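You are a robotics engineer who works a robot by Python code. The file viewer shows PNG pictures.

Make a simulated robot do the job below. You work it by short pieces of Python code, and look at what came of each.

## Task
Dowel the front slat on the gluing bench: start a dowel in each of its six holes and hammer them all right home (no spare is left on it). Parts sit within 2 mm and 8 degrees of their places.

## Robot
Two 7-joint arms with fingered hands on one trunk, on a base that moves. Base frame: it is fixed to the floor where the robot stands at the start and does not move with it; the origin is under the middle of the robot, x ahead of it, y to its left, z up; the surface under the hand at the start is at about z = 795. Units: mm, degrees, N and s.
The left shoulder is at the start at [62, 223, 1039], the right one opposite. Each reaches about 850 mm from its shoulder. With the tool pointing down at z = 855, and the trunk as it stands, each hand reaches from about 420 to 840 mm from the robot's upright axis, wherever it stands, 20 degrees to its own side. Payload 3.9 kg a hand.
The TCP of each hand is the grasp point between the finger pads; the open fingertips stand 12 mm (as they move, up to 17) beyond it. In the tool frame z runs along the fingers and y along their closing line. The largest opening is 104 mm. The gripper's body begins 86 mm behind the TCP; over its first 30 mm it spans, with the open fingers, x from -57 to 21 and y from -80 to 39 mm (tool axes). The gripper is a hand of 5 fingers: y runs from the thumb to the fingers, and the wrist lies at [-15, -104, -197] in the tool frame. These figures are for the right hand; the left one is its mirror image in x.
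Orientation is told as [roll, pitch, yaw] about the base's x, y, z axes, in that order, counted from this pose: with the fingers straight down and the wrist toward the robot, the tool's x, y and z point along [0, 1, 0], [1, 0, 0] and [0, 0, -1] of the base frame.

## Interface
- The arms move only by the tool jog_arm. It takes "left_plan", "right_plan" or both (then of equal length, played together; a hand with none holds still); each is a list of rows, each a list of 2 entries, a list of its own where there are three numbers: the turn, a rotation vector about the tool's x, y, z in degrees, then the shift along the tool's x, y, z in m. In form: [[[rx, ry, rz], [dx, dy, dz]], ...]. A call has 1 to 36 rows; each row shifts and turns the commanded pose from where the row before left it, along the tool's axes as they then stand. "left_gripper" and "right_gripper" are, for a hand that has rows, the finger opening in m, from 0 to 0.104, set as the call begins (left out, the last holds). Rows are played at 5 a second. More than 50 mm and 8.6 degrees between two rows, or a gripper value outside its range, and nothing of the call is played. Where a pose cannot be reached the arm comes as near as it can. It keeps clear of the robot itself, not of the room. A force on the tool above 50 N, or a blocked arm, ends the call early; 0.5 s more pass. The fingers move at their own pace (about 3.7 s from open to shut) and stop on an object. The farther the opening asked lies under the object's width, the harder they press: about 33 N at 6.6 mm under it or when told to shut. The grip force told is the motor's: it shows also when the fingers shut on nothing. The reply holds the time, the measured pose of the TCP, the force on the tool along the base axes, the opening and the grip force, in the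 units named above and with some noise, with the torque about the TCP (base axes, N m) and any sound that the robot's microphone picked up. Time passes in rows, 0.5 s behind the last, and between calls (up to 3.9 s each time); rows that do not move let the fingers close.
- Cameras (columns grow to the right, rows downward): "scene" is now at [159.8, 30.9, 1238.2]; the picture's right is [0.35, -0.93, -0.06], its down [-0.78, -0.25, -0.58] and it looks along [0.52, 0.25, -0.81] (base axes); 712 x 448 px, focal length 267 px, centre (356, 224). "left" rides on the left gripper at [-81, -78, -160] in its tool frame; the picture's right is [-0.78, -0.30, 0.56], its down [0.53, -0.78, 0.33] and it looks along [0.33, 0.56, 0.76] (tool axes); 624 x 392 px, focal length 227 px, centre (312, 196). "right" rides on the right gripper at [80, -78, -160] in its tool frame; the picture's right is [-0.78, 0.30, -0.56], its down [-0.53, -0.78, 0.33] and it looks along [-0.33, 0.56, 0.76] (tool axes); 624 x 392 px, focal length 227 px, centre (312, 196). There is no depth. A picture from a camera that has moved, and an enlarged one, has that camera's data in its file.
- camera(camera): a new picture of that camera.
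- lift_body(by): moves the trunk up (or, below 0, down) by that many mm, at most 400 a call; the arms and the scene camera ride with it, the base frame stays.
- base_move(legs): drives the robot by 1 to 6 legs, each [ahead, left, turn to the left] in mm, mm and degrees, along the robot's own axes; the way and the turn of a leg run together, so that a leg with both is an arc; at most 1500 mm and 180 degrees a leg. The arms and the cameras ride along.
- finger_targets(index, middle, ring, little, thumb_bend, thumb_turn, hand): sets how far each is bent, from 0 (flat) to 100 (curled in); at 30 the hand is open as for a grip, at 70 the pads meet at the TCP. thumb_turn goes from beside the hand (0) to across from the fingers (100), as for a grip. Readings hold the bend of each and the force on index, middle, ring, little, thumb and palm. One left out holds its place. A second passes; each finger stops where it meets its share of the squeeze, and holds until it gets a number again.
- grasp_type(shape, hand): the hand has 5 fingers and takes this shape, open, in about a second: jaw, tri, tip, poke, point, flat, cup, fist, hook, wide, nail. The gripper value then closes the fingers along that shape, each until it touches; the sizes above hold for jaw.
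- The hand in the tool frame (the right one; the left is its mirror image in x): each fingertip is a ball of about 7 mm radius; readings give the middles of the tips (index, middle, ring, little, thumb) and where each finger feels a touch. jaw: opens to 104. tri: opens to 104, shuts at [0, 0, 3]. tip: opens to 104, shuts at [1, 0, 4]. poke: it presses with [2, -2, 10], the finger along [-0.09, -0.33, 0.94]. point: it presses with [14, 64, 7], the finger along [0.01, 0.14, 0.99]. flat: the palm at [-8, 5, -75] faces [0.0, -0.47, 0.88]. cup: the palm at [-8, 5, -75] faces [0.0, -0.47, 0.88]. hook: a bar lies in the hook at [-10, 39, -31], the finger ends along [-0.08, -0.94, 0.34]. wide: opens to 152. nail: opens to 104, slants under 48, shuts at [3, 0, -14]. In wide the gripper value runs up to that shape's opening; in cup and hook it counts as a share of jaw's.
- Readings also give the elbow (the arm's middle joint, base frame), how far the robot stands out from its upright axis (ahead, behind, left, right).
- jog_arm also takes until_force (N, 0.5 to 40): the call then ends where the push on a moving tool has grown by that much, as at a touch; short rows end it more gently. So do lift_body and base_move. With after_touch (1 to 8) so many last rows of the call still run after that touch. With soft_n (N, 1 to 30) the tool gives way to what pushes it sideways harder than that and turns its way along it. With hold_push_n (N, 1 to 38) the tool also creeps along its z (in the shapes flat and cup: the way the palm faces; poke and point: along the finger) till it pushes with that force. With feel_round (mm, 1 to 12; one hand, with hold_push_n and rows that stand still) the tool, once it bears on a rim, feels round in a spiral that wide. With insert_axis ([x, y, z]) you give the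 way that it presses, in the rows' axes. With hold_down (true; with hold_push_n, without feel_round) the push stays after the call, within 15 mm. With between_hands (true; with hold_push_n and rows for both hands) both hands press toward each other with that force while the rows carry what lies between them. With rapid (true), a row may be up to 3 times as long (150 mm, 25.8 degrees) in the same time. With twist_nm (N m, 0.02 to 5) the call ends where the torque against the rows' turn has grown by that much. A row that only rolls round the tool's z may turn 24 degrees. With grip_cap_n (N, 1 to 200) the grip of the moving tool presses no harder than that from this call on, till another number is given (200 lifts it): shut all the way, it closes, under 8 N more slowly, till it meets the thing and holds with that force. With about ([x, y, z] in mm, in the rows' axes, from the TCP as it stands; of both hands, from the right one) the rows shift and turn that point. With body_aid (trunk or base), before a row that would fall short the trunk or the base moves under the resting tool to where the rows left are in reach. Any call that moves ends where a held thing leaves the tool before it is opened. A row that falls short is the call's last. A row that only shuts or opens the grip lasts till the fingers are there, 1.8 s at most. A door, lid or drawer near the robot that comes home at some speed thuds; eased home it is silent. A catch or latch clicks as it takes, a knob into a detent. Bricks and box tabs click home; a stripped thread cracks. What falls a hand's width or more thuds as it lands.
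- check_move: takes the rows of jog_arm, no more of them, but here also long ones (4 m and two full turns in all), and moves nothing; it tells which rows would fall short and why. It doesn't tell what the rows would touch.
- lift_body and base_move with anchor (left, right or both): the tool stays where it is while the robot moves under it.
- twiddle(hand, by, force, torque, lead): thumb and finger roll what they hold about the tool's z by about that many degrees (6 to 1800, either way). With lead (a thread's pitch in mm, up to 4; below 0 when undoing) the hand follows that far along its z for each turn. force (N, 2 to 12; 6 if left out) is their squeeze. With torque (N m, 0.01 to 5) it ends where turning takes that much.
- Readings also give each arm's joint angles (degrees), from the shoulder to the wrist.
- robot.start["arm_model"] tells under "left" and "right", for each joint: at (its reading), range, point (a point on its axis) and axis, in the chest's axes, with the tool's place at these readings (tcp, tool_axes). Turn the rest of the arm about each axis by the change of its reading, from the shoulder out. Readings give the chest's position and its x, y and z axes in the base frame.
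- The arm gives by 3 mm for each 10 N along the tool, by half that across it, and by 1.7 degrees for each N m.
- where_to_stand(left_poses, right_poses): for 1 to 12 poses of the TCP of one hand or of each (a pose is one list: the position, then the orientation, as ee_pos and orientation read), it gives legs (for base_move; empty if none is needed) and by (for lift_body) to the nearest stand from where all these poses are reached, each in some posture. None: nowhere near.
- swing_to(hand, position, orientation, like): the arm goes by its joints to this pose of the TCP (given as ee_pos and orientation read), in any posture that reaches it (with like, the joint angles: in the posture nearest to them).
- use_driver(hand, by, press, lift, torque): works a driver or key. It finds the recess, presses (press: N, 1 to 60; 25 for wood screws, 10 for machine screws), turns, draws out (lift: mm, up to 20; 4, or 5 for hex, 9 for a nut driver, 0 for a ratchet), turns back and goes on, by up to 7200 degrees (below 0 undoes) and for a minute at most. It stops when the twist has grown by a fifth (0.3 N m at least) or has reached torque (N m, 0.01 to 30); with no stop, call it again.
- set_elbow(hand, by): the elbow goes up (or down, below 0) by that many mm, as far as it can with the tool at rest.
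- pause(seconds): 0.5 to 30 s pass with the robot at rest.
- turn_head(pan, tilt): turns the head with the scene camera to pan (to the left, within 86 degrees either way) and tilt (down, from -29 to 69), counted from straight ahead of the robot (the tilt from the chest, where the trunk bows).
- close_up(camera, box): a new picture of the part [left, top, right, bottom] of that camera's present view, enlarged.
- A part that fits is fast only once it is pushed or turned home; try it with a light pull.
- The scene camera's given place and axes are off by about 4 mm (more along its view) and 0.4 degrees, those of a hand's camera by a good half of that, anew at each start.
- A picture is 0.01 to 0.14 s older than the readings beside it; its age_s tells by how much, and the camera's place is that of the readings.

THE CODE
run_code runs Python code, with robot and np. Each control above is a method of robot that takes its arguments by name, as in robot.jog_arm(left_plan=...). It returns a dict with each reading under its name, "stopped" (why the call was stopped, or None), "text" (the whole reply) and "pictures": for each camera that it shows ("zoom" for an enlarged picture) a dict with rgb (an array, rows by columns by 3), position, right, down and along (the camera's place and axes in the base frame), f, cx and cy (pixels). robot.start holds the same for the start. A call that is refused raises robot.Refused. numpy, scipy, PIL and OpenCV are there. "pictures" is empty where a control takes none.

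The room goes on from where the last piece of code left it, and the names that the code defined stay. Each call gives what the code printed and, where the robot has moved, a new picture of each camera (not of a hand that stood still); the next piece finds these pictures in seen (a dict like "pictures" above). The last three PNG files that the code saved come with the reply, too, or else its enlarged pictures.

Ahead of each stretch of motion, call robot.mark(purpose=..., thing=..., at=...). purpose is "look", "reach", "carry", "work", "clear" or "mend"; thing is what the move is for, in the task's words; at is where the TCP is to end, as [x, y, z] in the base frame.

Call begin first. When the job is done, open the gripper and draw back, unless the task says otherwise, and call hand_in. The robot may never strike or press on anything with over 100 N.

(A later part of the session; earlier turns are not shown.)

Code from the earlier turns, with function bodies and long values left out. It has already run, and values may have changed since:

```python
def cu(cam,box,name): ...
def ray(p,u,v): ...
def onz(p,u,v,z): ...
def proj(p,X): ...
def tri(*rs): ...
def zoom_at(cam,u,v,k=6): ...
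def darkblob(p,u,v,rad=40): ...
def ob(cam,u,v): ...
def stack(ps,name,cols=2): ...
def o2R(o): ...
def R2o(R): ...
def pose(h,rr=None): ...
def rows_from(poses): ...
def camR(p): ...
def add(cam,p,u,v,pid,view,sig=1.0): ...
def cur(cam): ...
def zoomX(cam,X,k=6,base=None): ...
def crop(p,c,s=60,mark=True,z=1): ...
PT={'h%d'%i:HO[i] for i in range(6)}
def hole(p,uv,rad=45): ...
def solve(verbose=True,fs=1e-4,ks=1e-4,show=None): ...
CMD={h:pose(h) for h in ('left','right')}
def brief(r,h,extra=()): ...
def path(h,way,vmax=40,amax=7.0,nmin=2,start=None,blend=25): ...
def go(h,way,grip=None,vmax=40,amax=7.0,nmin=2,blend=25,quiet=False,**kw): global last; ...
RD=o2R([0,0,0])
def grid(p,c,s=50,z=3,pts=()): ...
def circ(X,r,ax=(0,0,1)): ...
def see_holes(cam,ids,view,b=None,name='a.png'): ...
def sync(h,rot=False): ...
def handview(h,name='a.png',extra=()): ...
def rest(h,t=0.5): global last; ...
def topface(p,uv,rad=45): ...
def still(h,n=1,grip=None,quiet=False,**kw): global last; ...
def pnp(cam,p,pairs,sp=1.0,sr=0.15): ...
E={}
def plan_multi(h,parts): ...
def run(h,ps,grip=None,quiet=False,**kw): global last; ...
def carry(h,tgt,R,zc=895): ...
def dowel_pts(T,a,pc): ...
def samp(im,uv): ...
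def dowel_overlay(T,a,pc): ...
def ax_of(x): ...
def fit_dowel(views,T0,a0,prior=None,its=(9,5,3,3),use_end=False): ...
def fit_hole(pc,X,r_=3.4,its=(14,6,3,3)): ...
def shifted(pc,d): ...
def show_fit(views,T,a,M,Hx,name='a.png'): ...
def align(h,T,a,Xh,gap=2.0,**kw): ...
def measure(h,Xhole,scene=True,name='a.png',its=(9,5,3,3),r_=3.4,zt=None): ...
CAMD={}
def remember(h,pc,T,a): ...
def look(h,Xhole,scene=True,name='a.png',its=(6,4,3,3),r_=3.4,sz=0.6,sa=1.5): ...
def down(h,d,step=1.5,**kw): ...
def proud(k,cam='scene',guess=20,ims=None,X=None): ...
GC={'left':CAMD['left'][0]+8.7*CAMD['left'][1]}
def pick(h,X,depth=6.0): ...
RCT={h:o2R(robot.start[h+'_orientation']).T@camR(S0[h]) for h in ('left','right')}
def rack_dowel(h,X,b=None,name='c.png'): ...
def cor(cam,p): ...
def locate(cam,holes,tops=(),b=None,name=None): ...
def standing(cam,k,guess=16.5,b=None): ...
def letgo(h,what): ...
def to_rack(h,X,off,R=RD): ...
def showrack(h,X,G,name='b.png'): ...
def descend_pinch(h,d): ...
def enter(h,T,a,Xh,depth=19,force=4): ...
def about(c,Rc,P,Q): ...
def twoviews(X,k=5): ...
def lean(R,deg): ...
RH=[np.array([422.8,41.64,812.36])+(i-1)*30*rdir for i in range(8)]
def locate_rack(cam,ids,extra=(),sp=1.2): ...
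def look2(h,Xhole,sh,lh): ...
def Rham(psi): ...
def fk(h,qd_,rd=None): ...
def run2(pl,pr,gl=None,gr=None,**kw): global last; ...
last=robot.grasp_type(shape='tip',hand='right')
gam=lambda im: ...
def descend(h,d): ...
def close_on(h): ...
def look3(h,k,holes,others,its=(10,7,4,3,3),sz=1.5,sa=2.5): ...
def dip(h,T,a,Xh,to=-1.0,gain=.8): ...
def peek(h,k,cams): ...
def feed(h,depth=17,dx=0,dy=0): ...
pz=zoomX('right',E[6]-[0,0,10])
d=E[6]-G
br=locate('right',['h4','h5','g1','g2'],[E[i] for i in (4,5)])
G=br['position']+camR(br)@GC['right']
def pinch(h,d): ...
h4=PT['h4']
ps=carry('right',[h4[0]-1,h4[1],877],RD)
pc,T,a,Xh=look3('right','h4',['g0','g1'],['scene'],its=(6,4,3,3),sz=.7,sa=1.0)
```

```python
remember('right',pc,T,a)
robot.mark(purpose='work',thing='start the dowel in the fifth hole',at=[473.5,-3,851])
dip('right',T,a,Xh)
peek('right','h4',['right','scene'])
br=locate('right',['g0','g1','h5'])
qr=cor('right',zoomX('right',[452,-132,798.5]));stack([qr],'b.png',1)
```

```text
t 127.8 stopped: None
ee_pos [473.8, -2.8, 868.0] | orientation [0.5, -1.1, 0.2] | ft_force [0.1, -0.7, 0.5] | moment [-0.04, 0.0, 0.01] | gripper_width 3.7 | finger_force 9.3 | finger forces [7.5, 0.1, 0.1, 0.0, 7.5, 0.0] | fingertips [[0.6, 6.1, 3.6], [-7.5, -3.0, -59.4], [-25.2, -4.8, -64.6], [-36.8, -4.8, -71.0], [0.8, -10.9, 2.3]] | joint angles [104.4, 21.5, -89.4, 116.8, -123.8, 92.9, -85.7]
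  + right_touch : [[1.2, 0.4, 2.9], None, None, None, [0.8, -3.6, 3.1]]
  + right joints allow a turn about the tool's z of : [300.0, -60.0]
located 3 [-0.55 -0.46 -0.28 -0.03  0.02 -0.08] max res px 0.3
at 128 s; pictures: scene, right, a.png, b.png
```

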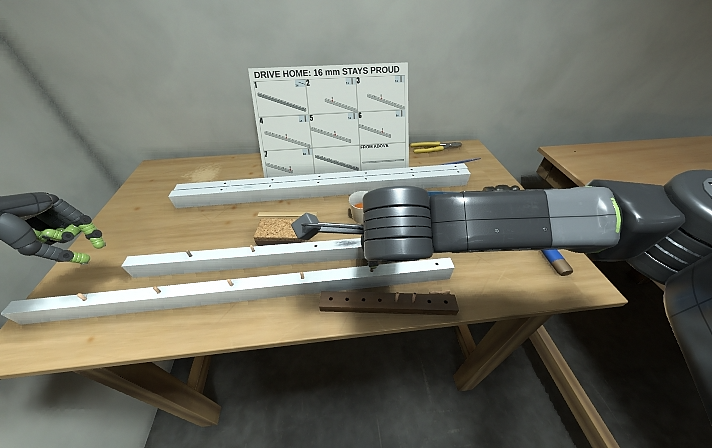

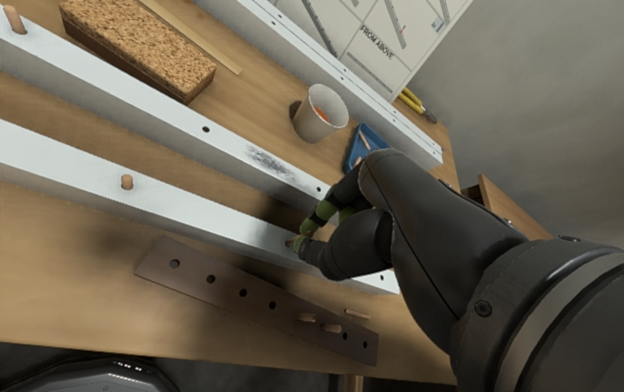

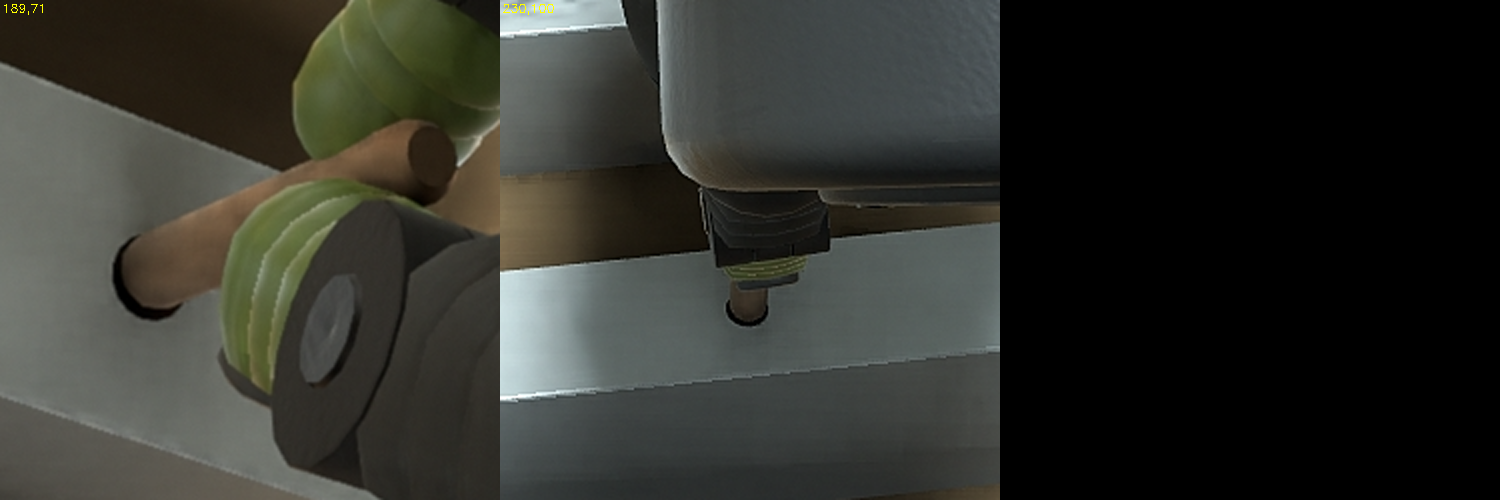

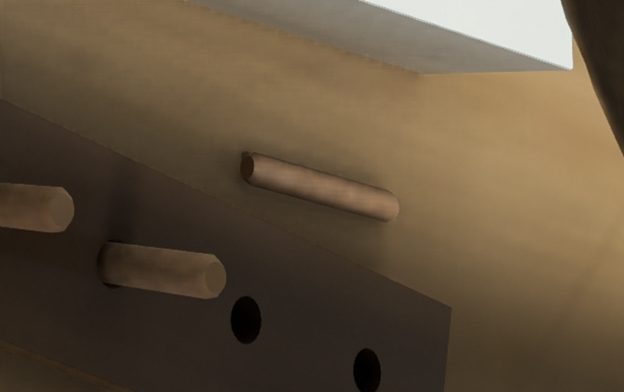

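```python
print('slat end top',onz(qr,572,69,834));Xe=onz(qr,572,69,834)
o_,d_=ray(qr,421,74);t=((Xe[:2]-o_[:2])@d_[:2])/(d_[:2]@d_[:2]);print('slat foot',o_+t*d_)
FA=onz(qr,247,168,799);FB=onz(qr,393,208,799);u=(FB-FA)/np.linalg.norm(FB-FA);print(FA,FB,np.linalg.norm(FB-FA),u)
RH[6]=onz(qr,246,320,812.4);RH[7]=onz(qr,367,371,812.4);print(RH[6],RH[7],'back edge',onz(qr,0,98,812.4),onz(qr,452,308,812.4),'d5',onz(qr,215,276,839.3))
ok=feed('right',17,dx=-.2)
peek('right','h4',['right','scene'])
```

```text
slat end top [ 487.83 -161.75  834.  ]
slat foot [ 487.57 -161.85  794.  ]
[ 451.11 -114.3   799.  ] [ 457.19 -153.9   799.  ] 40.058261157983964 [ 0.15 -0.99  0.  ]
[ 424.63 -109.38  812.4 ] [ 425.3  -139.42  812.4 ] back edge [439.63 -48.92 812.4 ] [ 441.61 -159.26  812.4 ] d5 [424.24 -78.47 839.3 ]
t 129.5 stopped: None
ee_pos [474.4, -2.6, 850.2] | orientation [0.5, -1.1, 0.2] | ft_force [-0.3, 0.1, -0.9] | moment [0.01, 0.0, -0.02] | gripper_width 3.6 | finger_force 8.9 | finger forces [7.3, 0.0, 0.0, 0.0, 7.5, 0.0] | fingertips [[2.2, 6.0, 4.8], [-7.5, -3.0, -59.4], [-25.2, -4.8, -64.6], [-36.8, -4.8, -71.0], [0.3, -8.6, 1.7]] | joint angles [102.8, 21.4, -91.1, 116.9, -126.1, 92.0, -84.7]
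  + right_touch : [[1.2, 2.6, 3.8], None, None, None, [1.3, -3.8, 3.6]]
  + right joints allow a turn about the tool's z of : [300.0, -60.0]
at 130 s; pictures: scene, right, a.png
```

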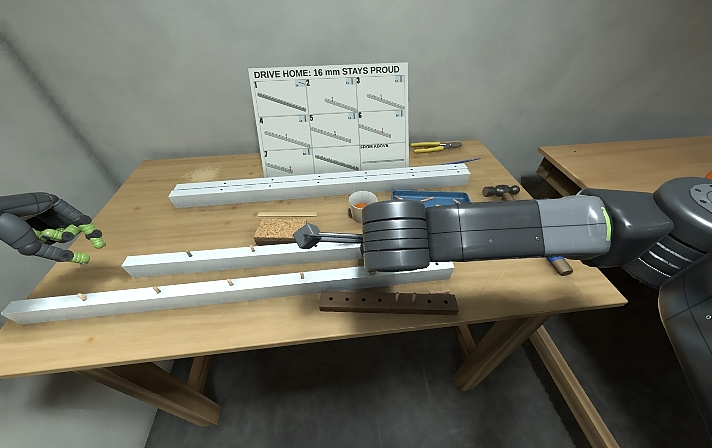

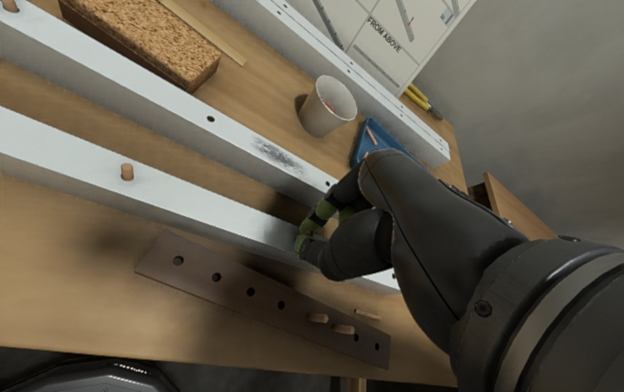

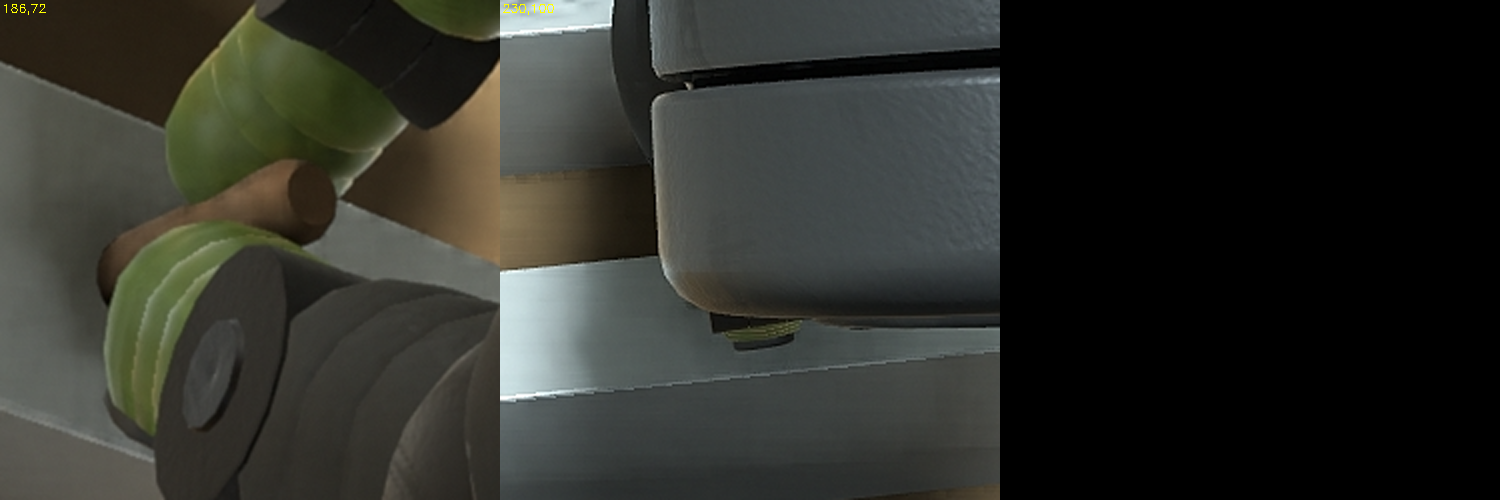

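```python
FA=onz(qr,247,168,797.4);FB=onz(qr,393,208,797.4);u=(FB-FA)/np.linalg.norm(FB-FA)
yawr=np.degrees(np.arctan2(u[0],-u[1]));RN=o2R([0,0,yawr]);print(FA,FB,yawr)
P=FA+23*u+[0,0,10]
tcp=P-RN@np.array([0.5,37,3])
letgo('right','dowel in the fifth hole')
robot.mark(purpose='mend',thing='stray dowel, drawn out of the gap behind the rack',at=[float(x) for x in tcp+55*u])
c,Rc=CMD['right']
w1=[(c+[0,0,40],Rc),(np.array([455,-55,888.]),o2R([0,0,4]))];w2=[(tcp+[0,8,66],RN),(tcp+[0,0,40],RN)]
ps=plan_multi('right',[(w1,dict(vmax=30)),(w2,dict(vmax=22)),([(tcp,RN),(tcp+55*u,RN)],dict(vmax=25))])
ck=robot.check_move(right_plan=rows_from(ps))['text'];print(ck);assert ck.startswith('every')
go('right',w1,vmax=30,quiet=True)
last=robot.grasp_type(shape='nail',hand='right')
go('right',w2+[(tcp+[0,0,14],RN)],grip=60,vmax=18,blend=12)
br=locate('right',['h5','g1','g2'])
pp,RR=pose('right');Xi=pp+RR@np.array(last['right_fingertips'][0])
qr=cor('right',zoomX('right',(Xi+P)/2));q=cor('scene',zoomX('scene',(Xi+P)/2))
stack([grid(x,proj(x,(Xi+P)/2),s,z,dowel_overlay(FA,u,x)+[proj(x,circ(Xi,7,Xi-x['position']))]) for x,s,z in ((qr,190,2),(q,126,3))],'a.png',2);print(Xi,Xi-P)
```

```text
[ 451.53 -115.64  797.4 ] [ 457.65 -155.52  797.4 ] 8.73065270080237
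[0.0, 0.1, 0.0, 0.0, 0.0, 0.1] [-0.9, 0.3, -0.2] []
every row is in reach
right fingertips at the last pose, as now bent (base frame): [[441.0, -199.0, 808.0], [423.0, -210.0, 862.0], [424.0, -227.0, 870.0], [424.0, -239.0, 875.0], [413.0, -203.0, 809.0]]
t 135.9 stopped: None
ee_pos [419.3, -147.9, 826.2] | orientation [-0.2, 0.0, 9.0] | ft_force [0.4, -0.2, 0.6] | moment [0.02, -0.03, 0.01] | gripper_width 59.9 | finger_force 0.0 | finger forces [0.0, 0.0, 0.0, 0.1, 0.1, 0.0] | fingertips [[-0.1, 36.2, -4.8], [-8.8, -4.1, -47.6], [-24.7, -6.6, -54.9], [-35.9, -9.3, -61.3], [0.3, -37.8, -5.6]] | joint angles [97.2, 54.7, -90.3, 138.9, -129.7, 80.8, -101.6]
  + right joints allow a turn about the tool's z of : [300.0, -40.0]
located 3 [-1.42 -0.7   0.05 -0.05  0.02  0.  ] max res px 0.6
[ 455.07 -142.32  831.  ] [ 0.05 -3.94 23.6 ]
at 136 s; pictures: scene, right, a.png
```

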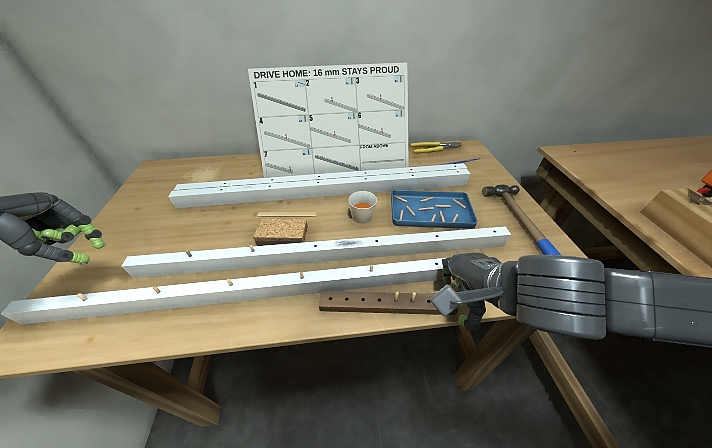

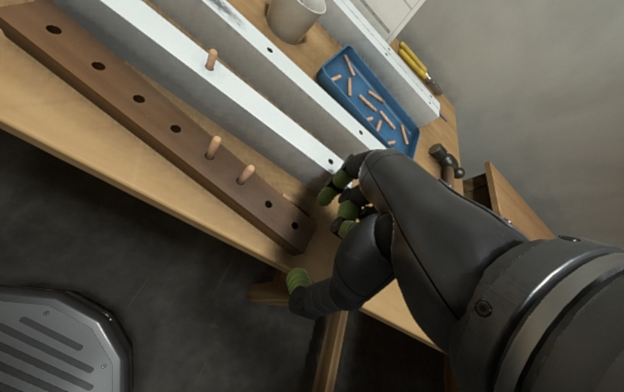

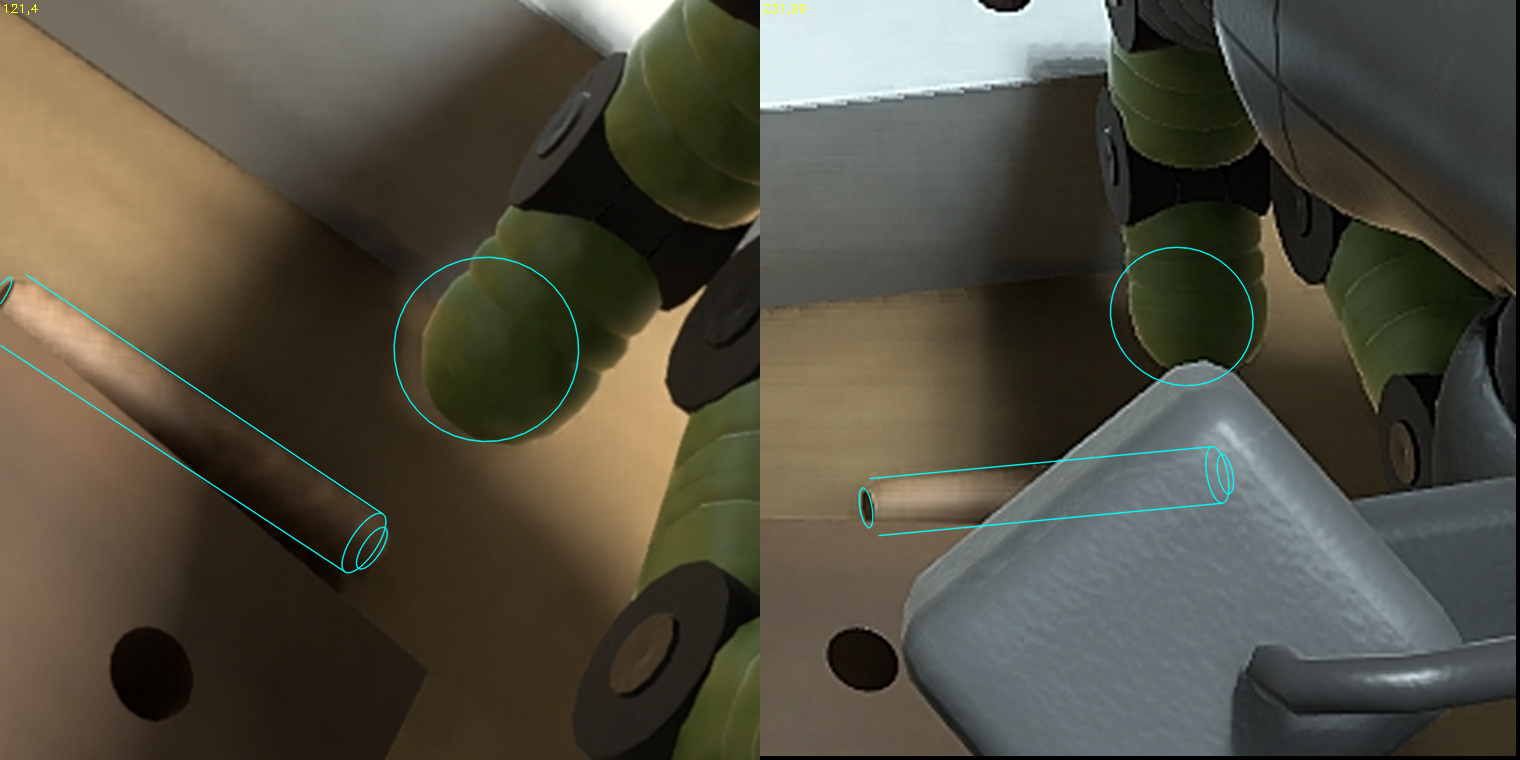

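```python
R28=o2R([0,0,28]);c,Rc=CMD['right'];off=c-pose('right')[0]
tcp=P-R28@np.array([-0.6,58.3,2])+off+[0,1,0]
ps=path('right',[(tcp+[0,0,20],R28)],vmax=8,amax=3.5)
ck=robot.check_move(right_plan=rows_from(ps+[(tcp,R28),(tcp+55*u,R28)]))['text'];print(ck,len(ps));assert ck.startswith('every')
ps=ps+[ps[-1]]+[(tcp+[0,0,z],R28) for z in (16,11,8)]
run('right',ps,grip=104)
br=locate('right',['h5','g1','g2'])
pp,RR=pose('right');Xi=pp+RR@np.array(last['right_fingertips'][0])
qr=cor('right',zoomX('right',(Xi+P)/2));q=cor('scene',zoomX('scene',(Xi+P)/2))
stack([grid(x,proj(x,(Xi+P)/2),s,z,dowel_overlay(FA,u,x)+[proj(x,circ(Xi,7,Xi-x['position']))]) for x,s,z in ((qr,190,2),(q,126,3))],'a.png',2);print(Xi,Xi-P)
```

```text
every row is in reach
right fingertips at the last pose, as now bent (base frame): [[444.0, -200.0, 814.0], [412.0, -227.0, 856.0], [417.0, -243.0, 864.0], [420.0, -253.0, 871.0], [378.0, -235.0, 815.0]] 8
t 138.3 stopped: None
ee_pos [403.6, -163.2, 817.0] | orientation [0.0, 0.0, 28.1] | ft_force [0.0, 0.5, 0.1] | moment [-0.03, -0.04, -0.03] | gripper_width 98.2 | finger_force 0.1 | finger forces [0.0, 0.1, 0.0, 0.0, 0.1, 0.1] | fingertips [[-0.1, 54.6, 4.0], [-8.8, -4.1, -47.6], [-24.7, -6.6, -54.9], [-35.9, -9.3, -61.3], [0.3, -60.4, 1.9]] | joint angles [96.8, 65.3, -92.1, 139.5, -124.2, 63.3, -126.1]
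  + right joints allow a turn about the tool's z of : [320.0, -20.0]
located 3 [-0.92 -0.83  0.06 -0.01  0.04 -0.02] max res px 0.7
[ 451.81 -137.57  813.  ] [-3.21  0.81  5.6 ]
at 138 s; pictures: scene, right, a.png
```

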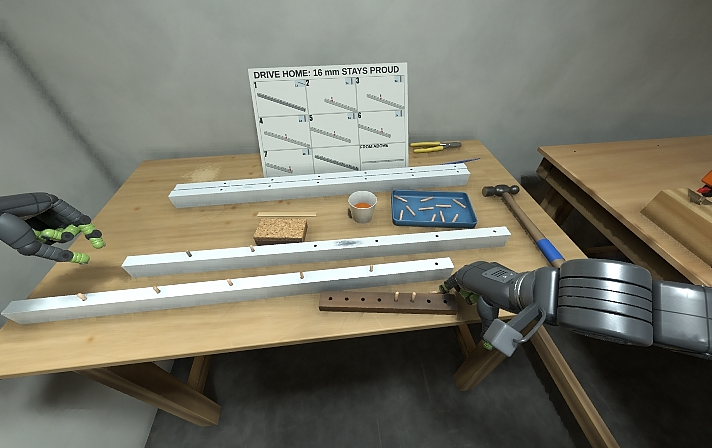

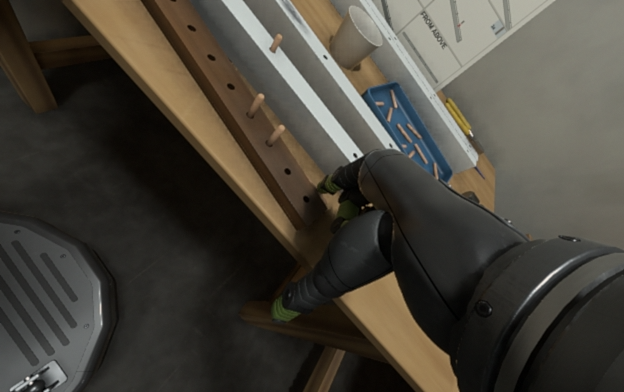

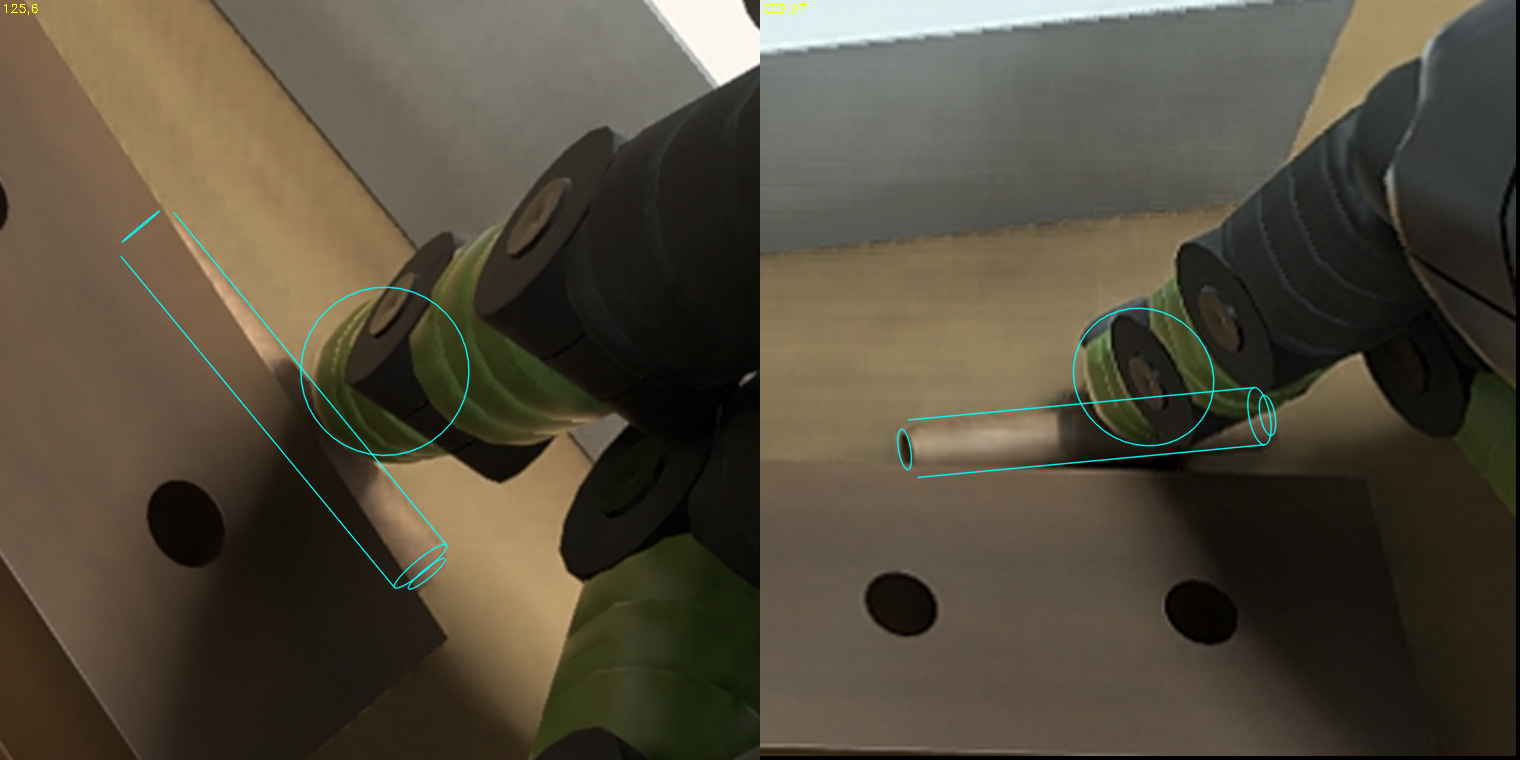

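```python
qr=cor('right',zoomX('right',(Xi+P)/2));q=cor('scene',zoomX('scene',(Xi+P)/2))
stack([grid(x,proj(x,(Xi+P)/2),s,z,dowel_overlay(FA,u,x)+[proj(x,circ(Xi,7,Xi-x['position']))]) for x,s,z in ((qr,190,2),(q,126,3))],'b.png',2)
down('right',8,step=1.2,until_force=2.5)
pp,RR=pose('right');Xi=pp+RR@np.array(last['right_fingertips'][0]);print(Xi-P)
qr=cor('right',zoomX('right',P));q=cor('scene',zoomX('scene',P))
stack([grid(x,proj(x,P),s,z,dowel_overlay(FA,u,x)) for x,s,z in ((qr,190,2),(q,126,3))],'a.png',2)
```

```text
t 140.3 stopped: None
ee_pos [401.6, -162.7, 809.0] | orientation [0.0, -0.1, 28.1] | ft_force [0.2, 1.1, 0.5] | moment [0.0, -0.03, 0.02] | gripper_width 99.8 | finger_force 0.0 | finger forces [0.7, 0.0, 0.0, 0.0, 0.0, 0.0] | fingertips [[1.1, 55.3, 3.2], [-8.8, -4.1, -47.6], [-24.7, -6.6, -54.9], [-35.9, -9.3, -61.3], [-0.3, -58.7, 2.1]] | joint angles [95.7, 65.3, -92.6, 139.4, -126.0, 62.6, -125.7]
  + right_touch : [[0.2, 56.3, 8.3], None, None, None, None]
  + right joints allow a turn about the tool's z of : [320.0, -30.0]
[-5.15  2.7  -1.5 ]
at 141 s; pictures: scene, right, b.png, a.png
```

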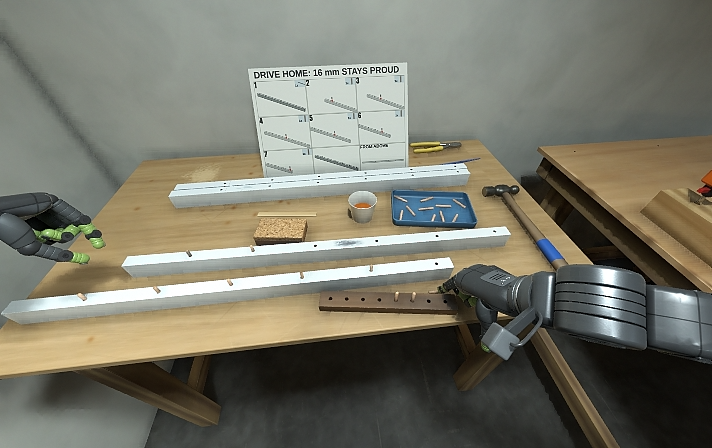

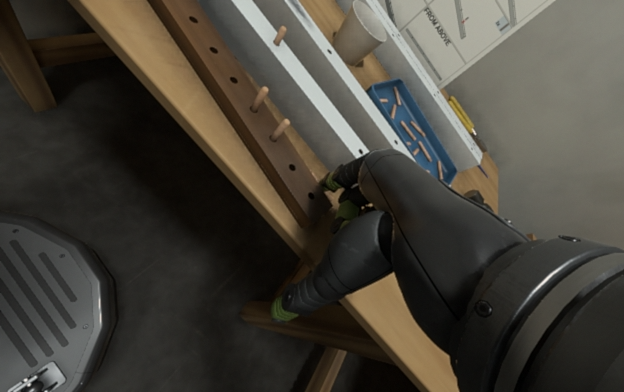

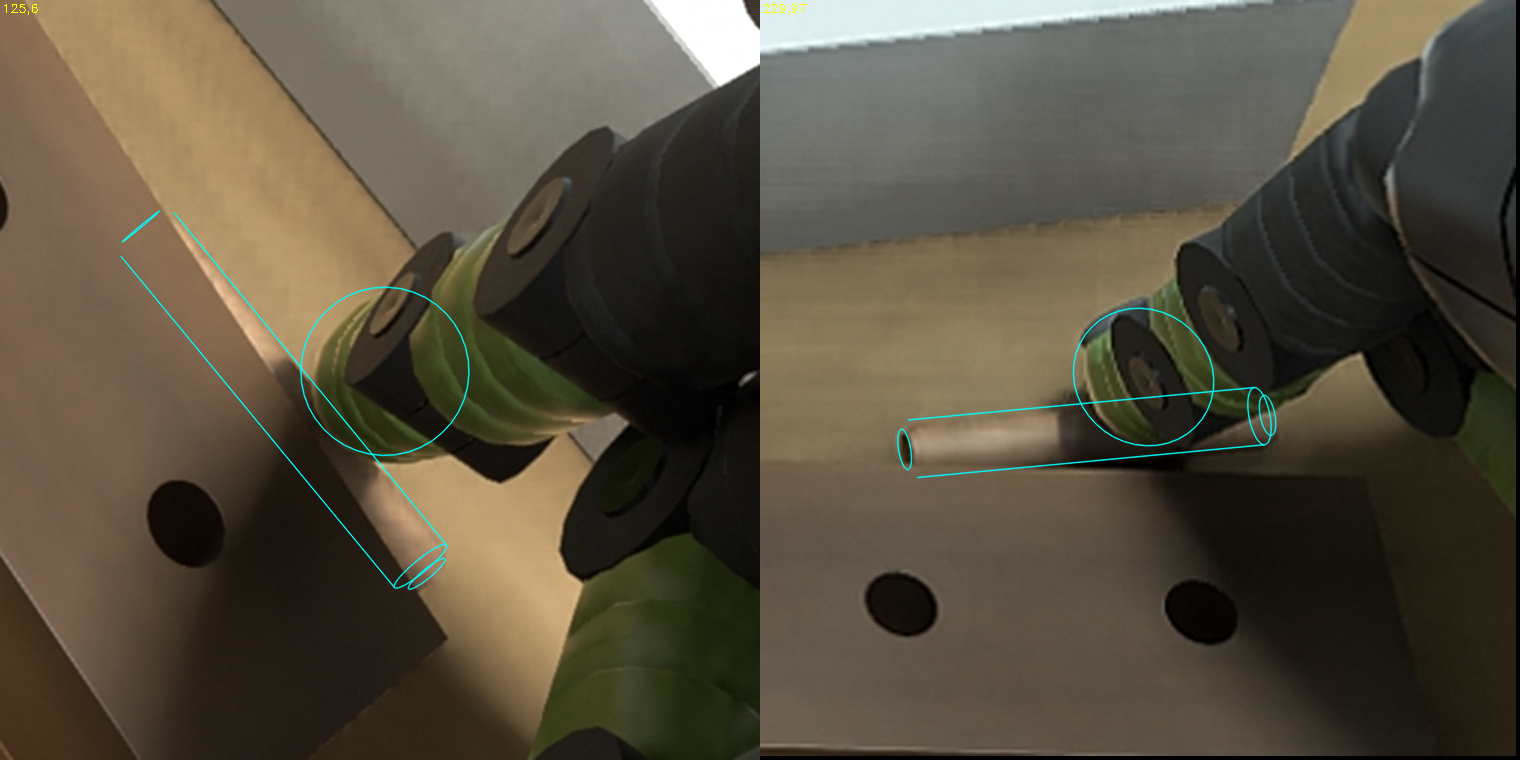

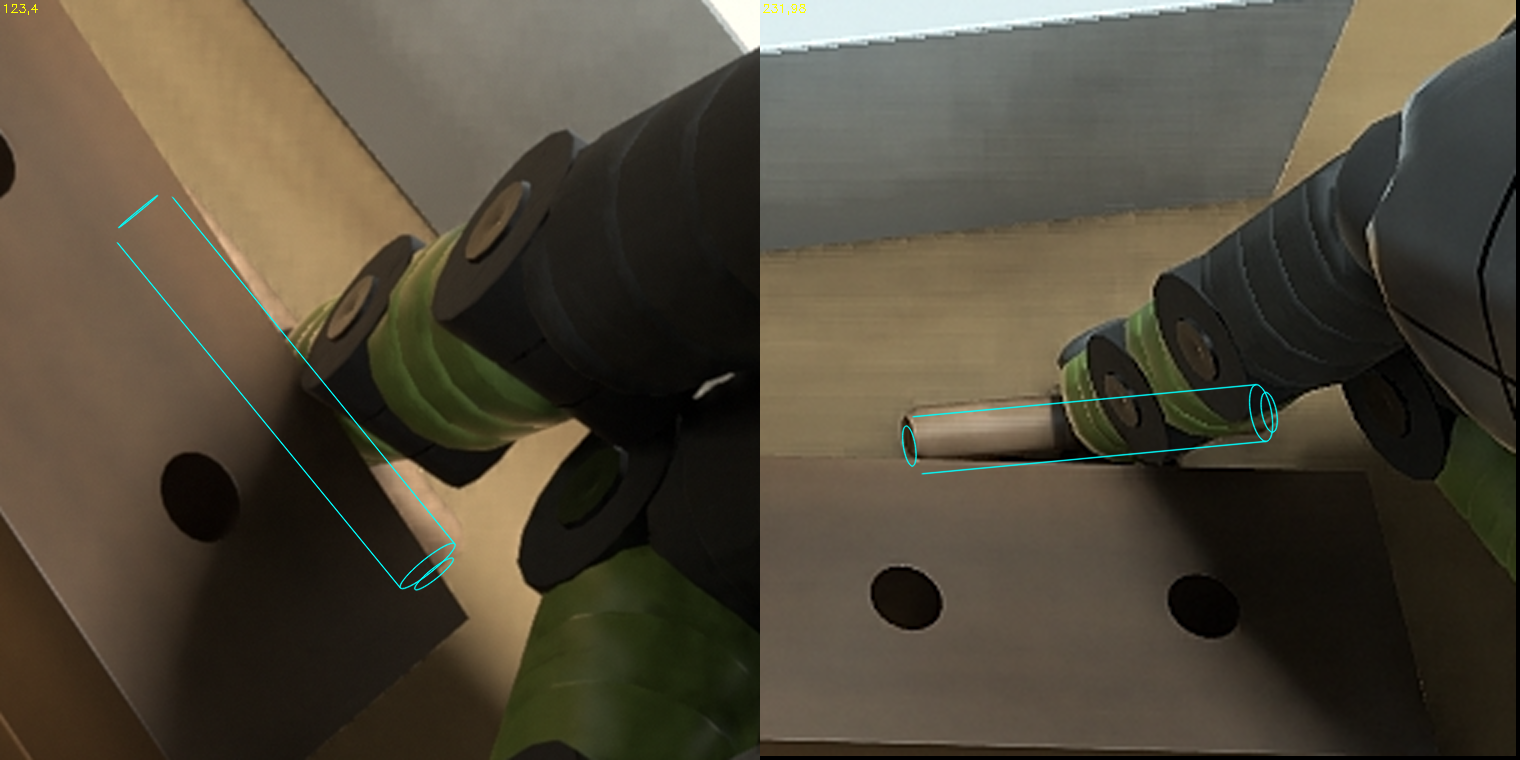

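```python
c,Rc=CMD['right'];nx=np.array([-u[1],u[0],0])
ps=[(c,Rc)]+[(c+a_*nx+b_*u,Rc) for a_,b_ in ((2,0),(4,1),(5.5,4),(6,9),(6,15),(6,20))]
run('right',ps,hold_push_n=1.8);sync('right')
pp,RR=pose('right');Xi=pp+RR@np.array(last['right_fingertips'][0]);print(Xi)
qr=cor('right',zoomX('right',Xi));q=cor('scene',zoomX('scene',Xi))
stack([grid(x,proj(x,Xi),s,z,dowel_overlay(FA,u,x)) for x,s,z in ((qr,190,2),(q,126,3))],'a.png',2)
```

```text
t 142.2 stopped: None
ee_pos [411.6, -182.6, 807.1] | orientation [0.0, 0.0, 28.1] | ft_force [0.0, 0.2, -0.3] | moment [0.03, 0.03, 0.02] | gripper_width 97.5 | finger_force 0.1 | finger forces [0.1, 0.0, 0.0, 0.0, 0.0, 0.0] | fingertips [[0.1, 57.8, 1.7], [-8.8, -4.1, -47.6], [-24.7, -6.6, -54.9], [-35.9, -9.3, -61.3], [-0.6, -59.9, 2.2]] | joint angles [95.3, 68.5, -92.6, 137.4, -124.0, 59.7, -130.6]
  + right joints allow a turn about the tool's z of : [320.0, -20.0]
[ 462.54 -155.29  805.4 ]
at 143 s; pictures: scene, right, a.png
```

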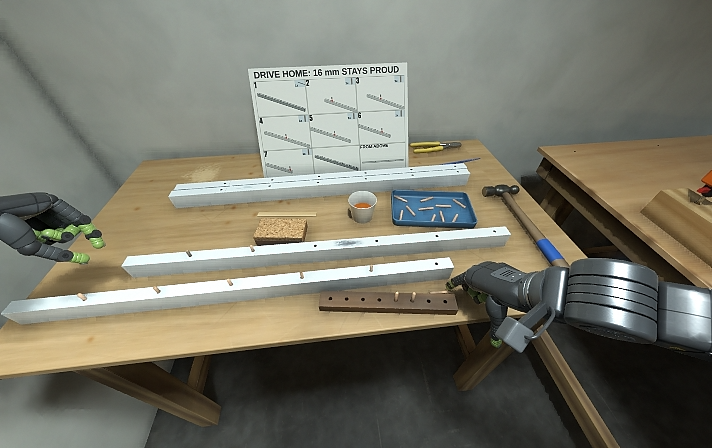

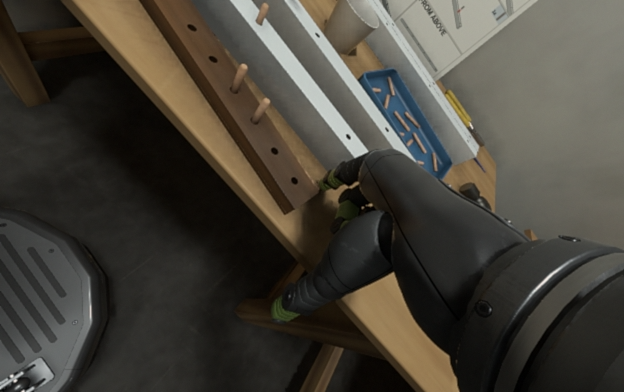

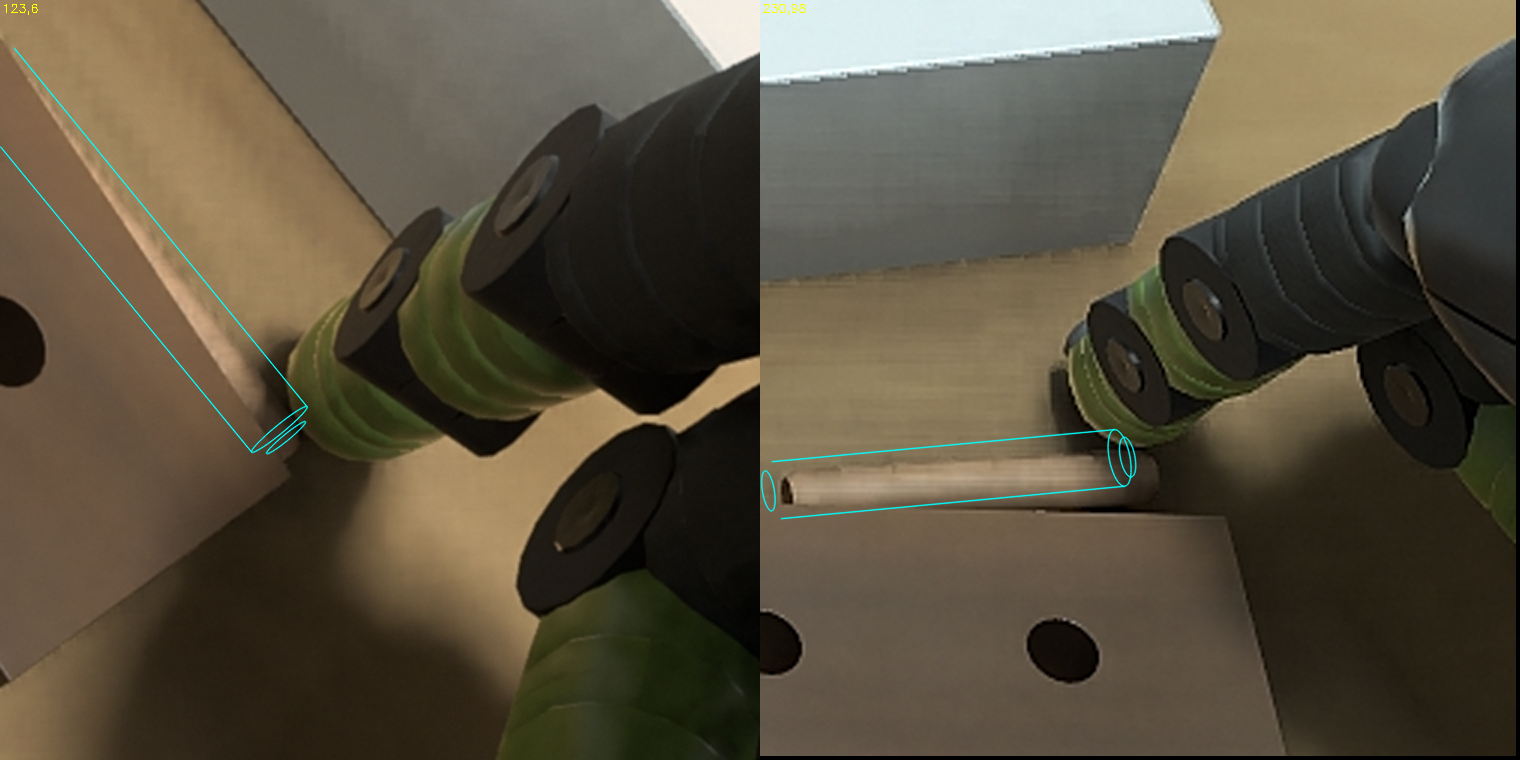

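```python
c,Rc=CMD['right']
d=np.array([452.0,-105.5,803.8])-Xi
run('right',plan_multi('right',[([(c+[0,0,10],Rc),(c+d+[0,0,12],Rc),(c+d,Rc)],dict(vmax=11,blend=6))]),until_force=4)
pp,RR=pose('right');Xi=pp+RR@np.array(last['right_fingertips'][0]);print(Xi)
locate('scene',['g0','g1','g2']);locate('right',['g1','g2','h5'])
Xv=Xi+[0,-18,-4]
qr=cor('right',zoomX('right',Xv));q=cor('scene',zoomX('scene',Xv))
stack([grid(x,proj(x,Xv),s,z,dowel_overlay(FA,u,x)+[proj(x,circ(Xi,7,Xi-x['position']))]) for x,s,z in ((qr,190,2),(q,126,3))],'a.png',2)
```

```text
t 147.9 stopped: None
ee_pos [400.4, -132.8, 806.0] | orientation [0.0, 0.0, 28.1] | ft_force [-0.3, 0.1, 0.1] | moment [-0.01, 0.02, -0.01] | gripper_width 97.7 | finger_force 0.1 | finger forces [0.0, 0.0, 0.0, 0.0, 0.1, 0.1] | fingertips [[0.4, 58.0, 1.6], [-8.8, -4.1, -47.6], [-24.7, -6.6, -54.9], [-35.9, -9.3, -61.3], [-0.6, -59.9, 2.2]] | joint angles [93.9, 58.3, -91.6, 139.3, -129.3, 67.0, -119.7]
  + right joints allow a turn about the tool's z of : [310.0, -30.0]
[ 451.37 -105.13  804.4 ]
located 3 [-0.05  0.04  0.09  0.01 -0.01 -0.03] max res px 0.1
located 1 [-0.09 -1.09 -0.9  -0.17 -0.01  0.02] max res px 0.2
at 150 s; pictures: scene, right, a.png
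```

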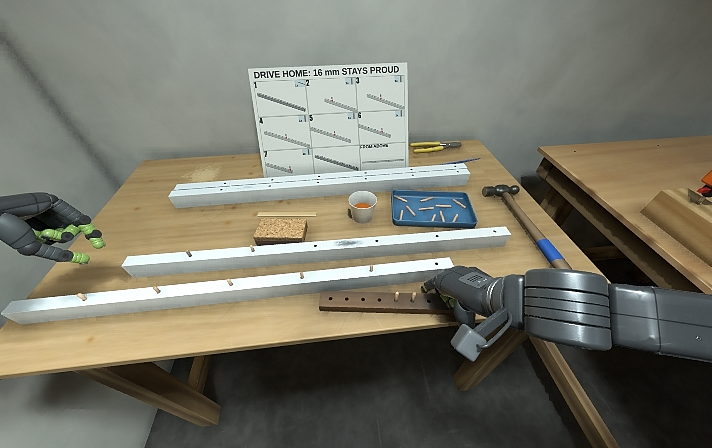

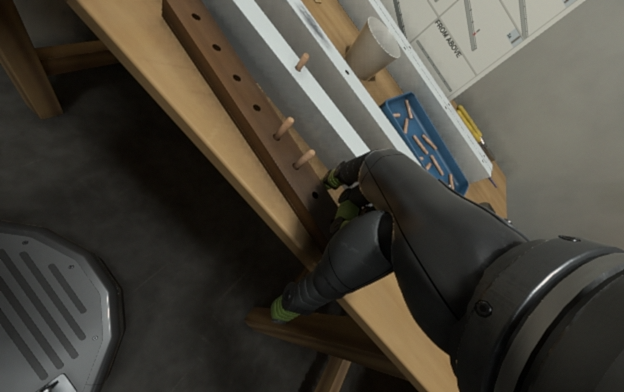

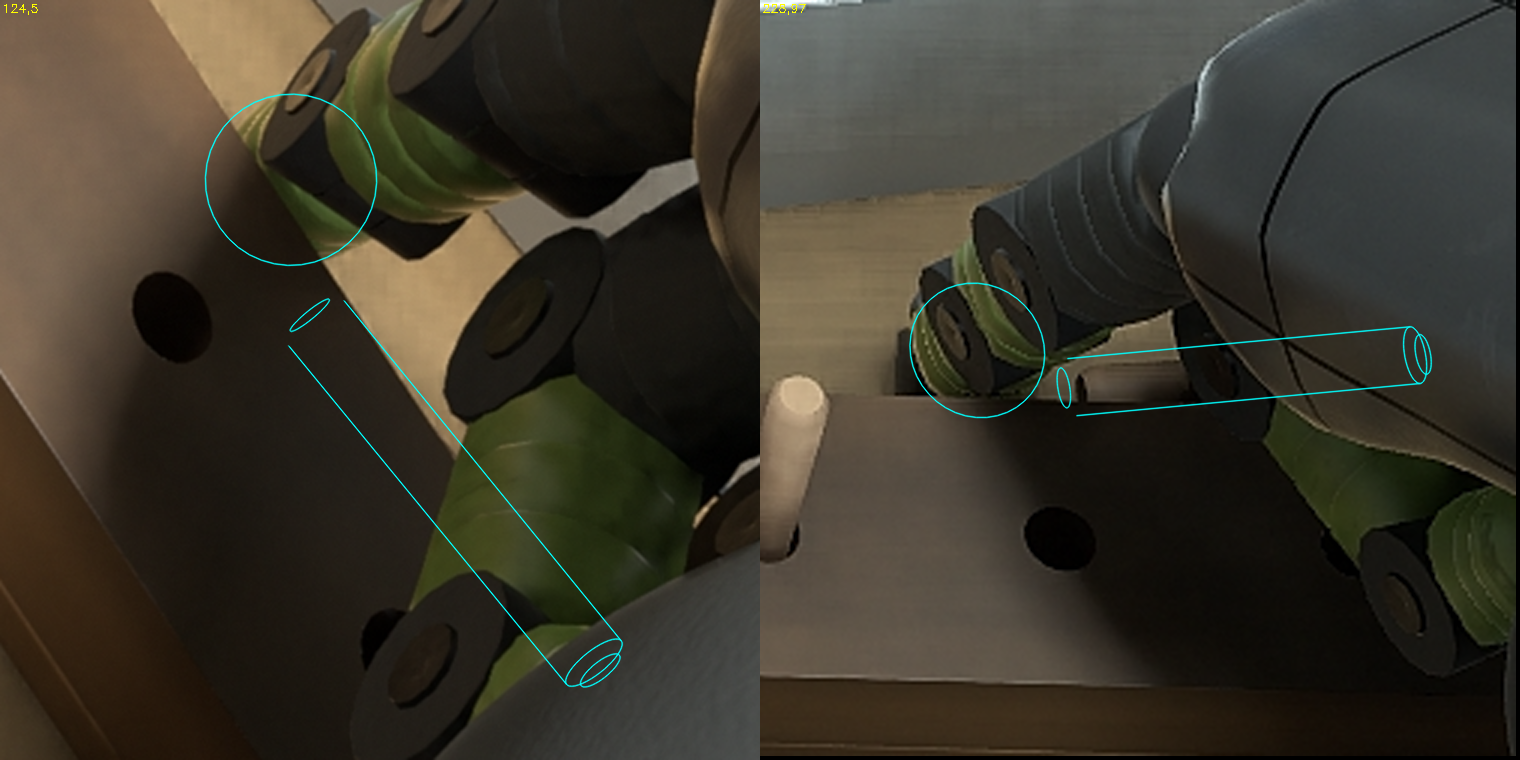

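```python
c,Rc=CMD['right'];u2=np.array([.07,-1,0])
run('right',[(c,Rc)]+[(c+[-.8,0,-1.2]+s*u2,Rc) for s in (2,5,9,14,19,24,29,33)],until_force=4)
def fview():
    pp,RR=pose('right');Xi=pp+RR@np.array(last['right_fingertips'][0]);print(Xi)
    Xv=Xi+[0,-18,-4]
    qr=cor('right',zoomX('right',Xv,k=5));q=cor('scene',zoomX('scene',Xv))
    stack([grid(x,proj(x,Xv),s,z,[proj(x,circ(Xi,7,Xi-x['position']))]) for x,s,z in ((qr,190,2),(q,126,3))],'a.png',2)
    return Xi,qr,q
Xi,qr,q=fview()
```

```text
t 153.5 stopped: None
ee_pos [402.2, -165.8, 804.8] | orientation [0.0, 0.0, 28.1] | ft_force [0.4, 0.5, 0.2] | moment [0.02, -0.01, 0.04] | gripper_width 97.7 | finger_force 0.0 | finger forces [0.0, 0.0, 0.1, 0.0, 0.1, 0.1] | fingertips [[2.0, 58.9, 2.5], [-8.8, -4.1, -47.6], [-24.7, -6.6, -54.9], [-35.9, -9.3, -61.3], [-0.6, -59.9, 2.2]] | joint angles [93.7, 65.8, -91.5, 139.4, -126.7, 62.6, -126.3]
  + right joints allow a turn about the tool's z of : [320.0, -20.0]
[ 453.22 -136.29  802.3 ]
at 154 s; pictures: scene, right, a.png
```

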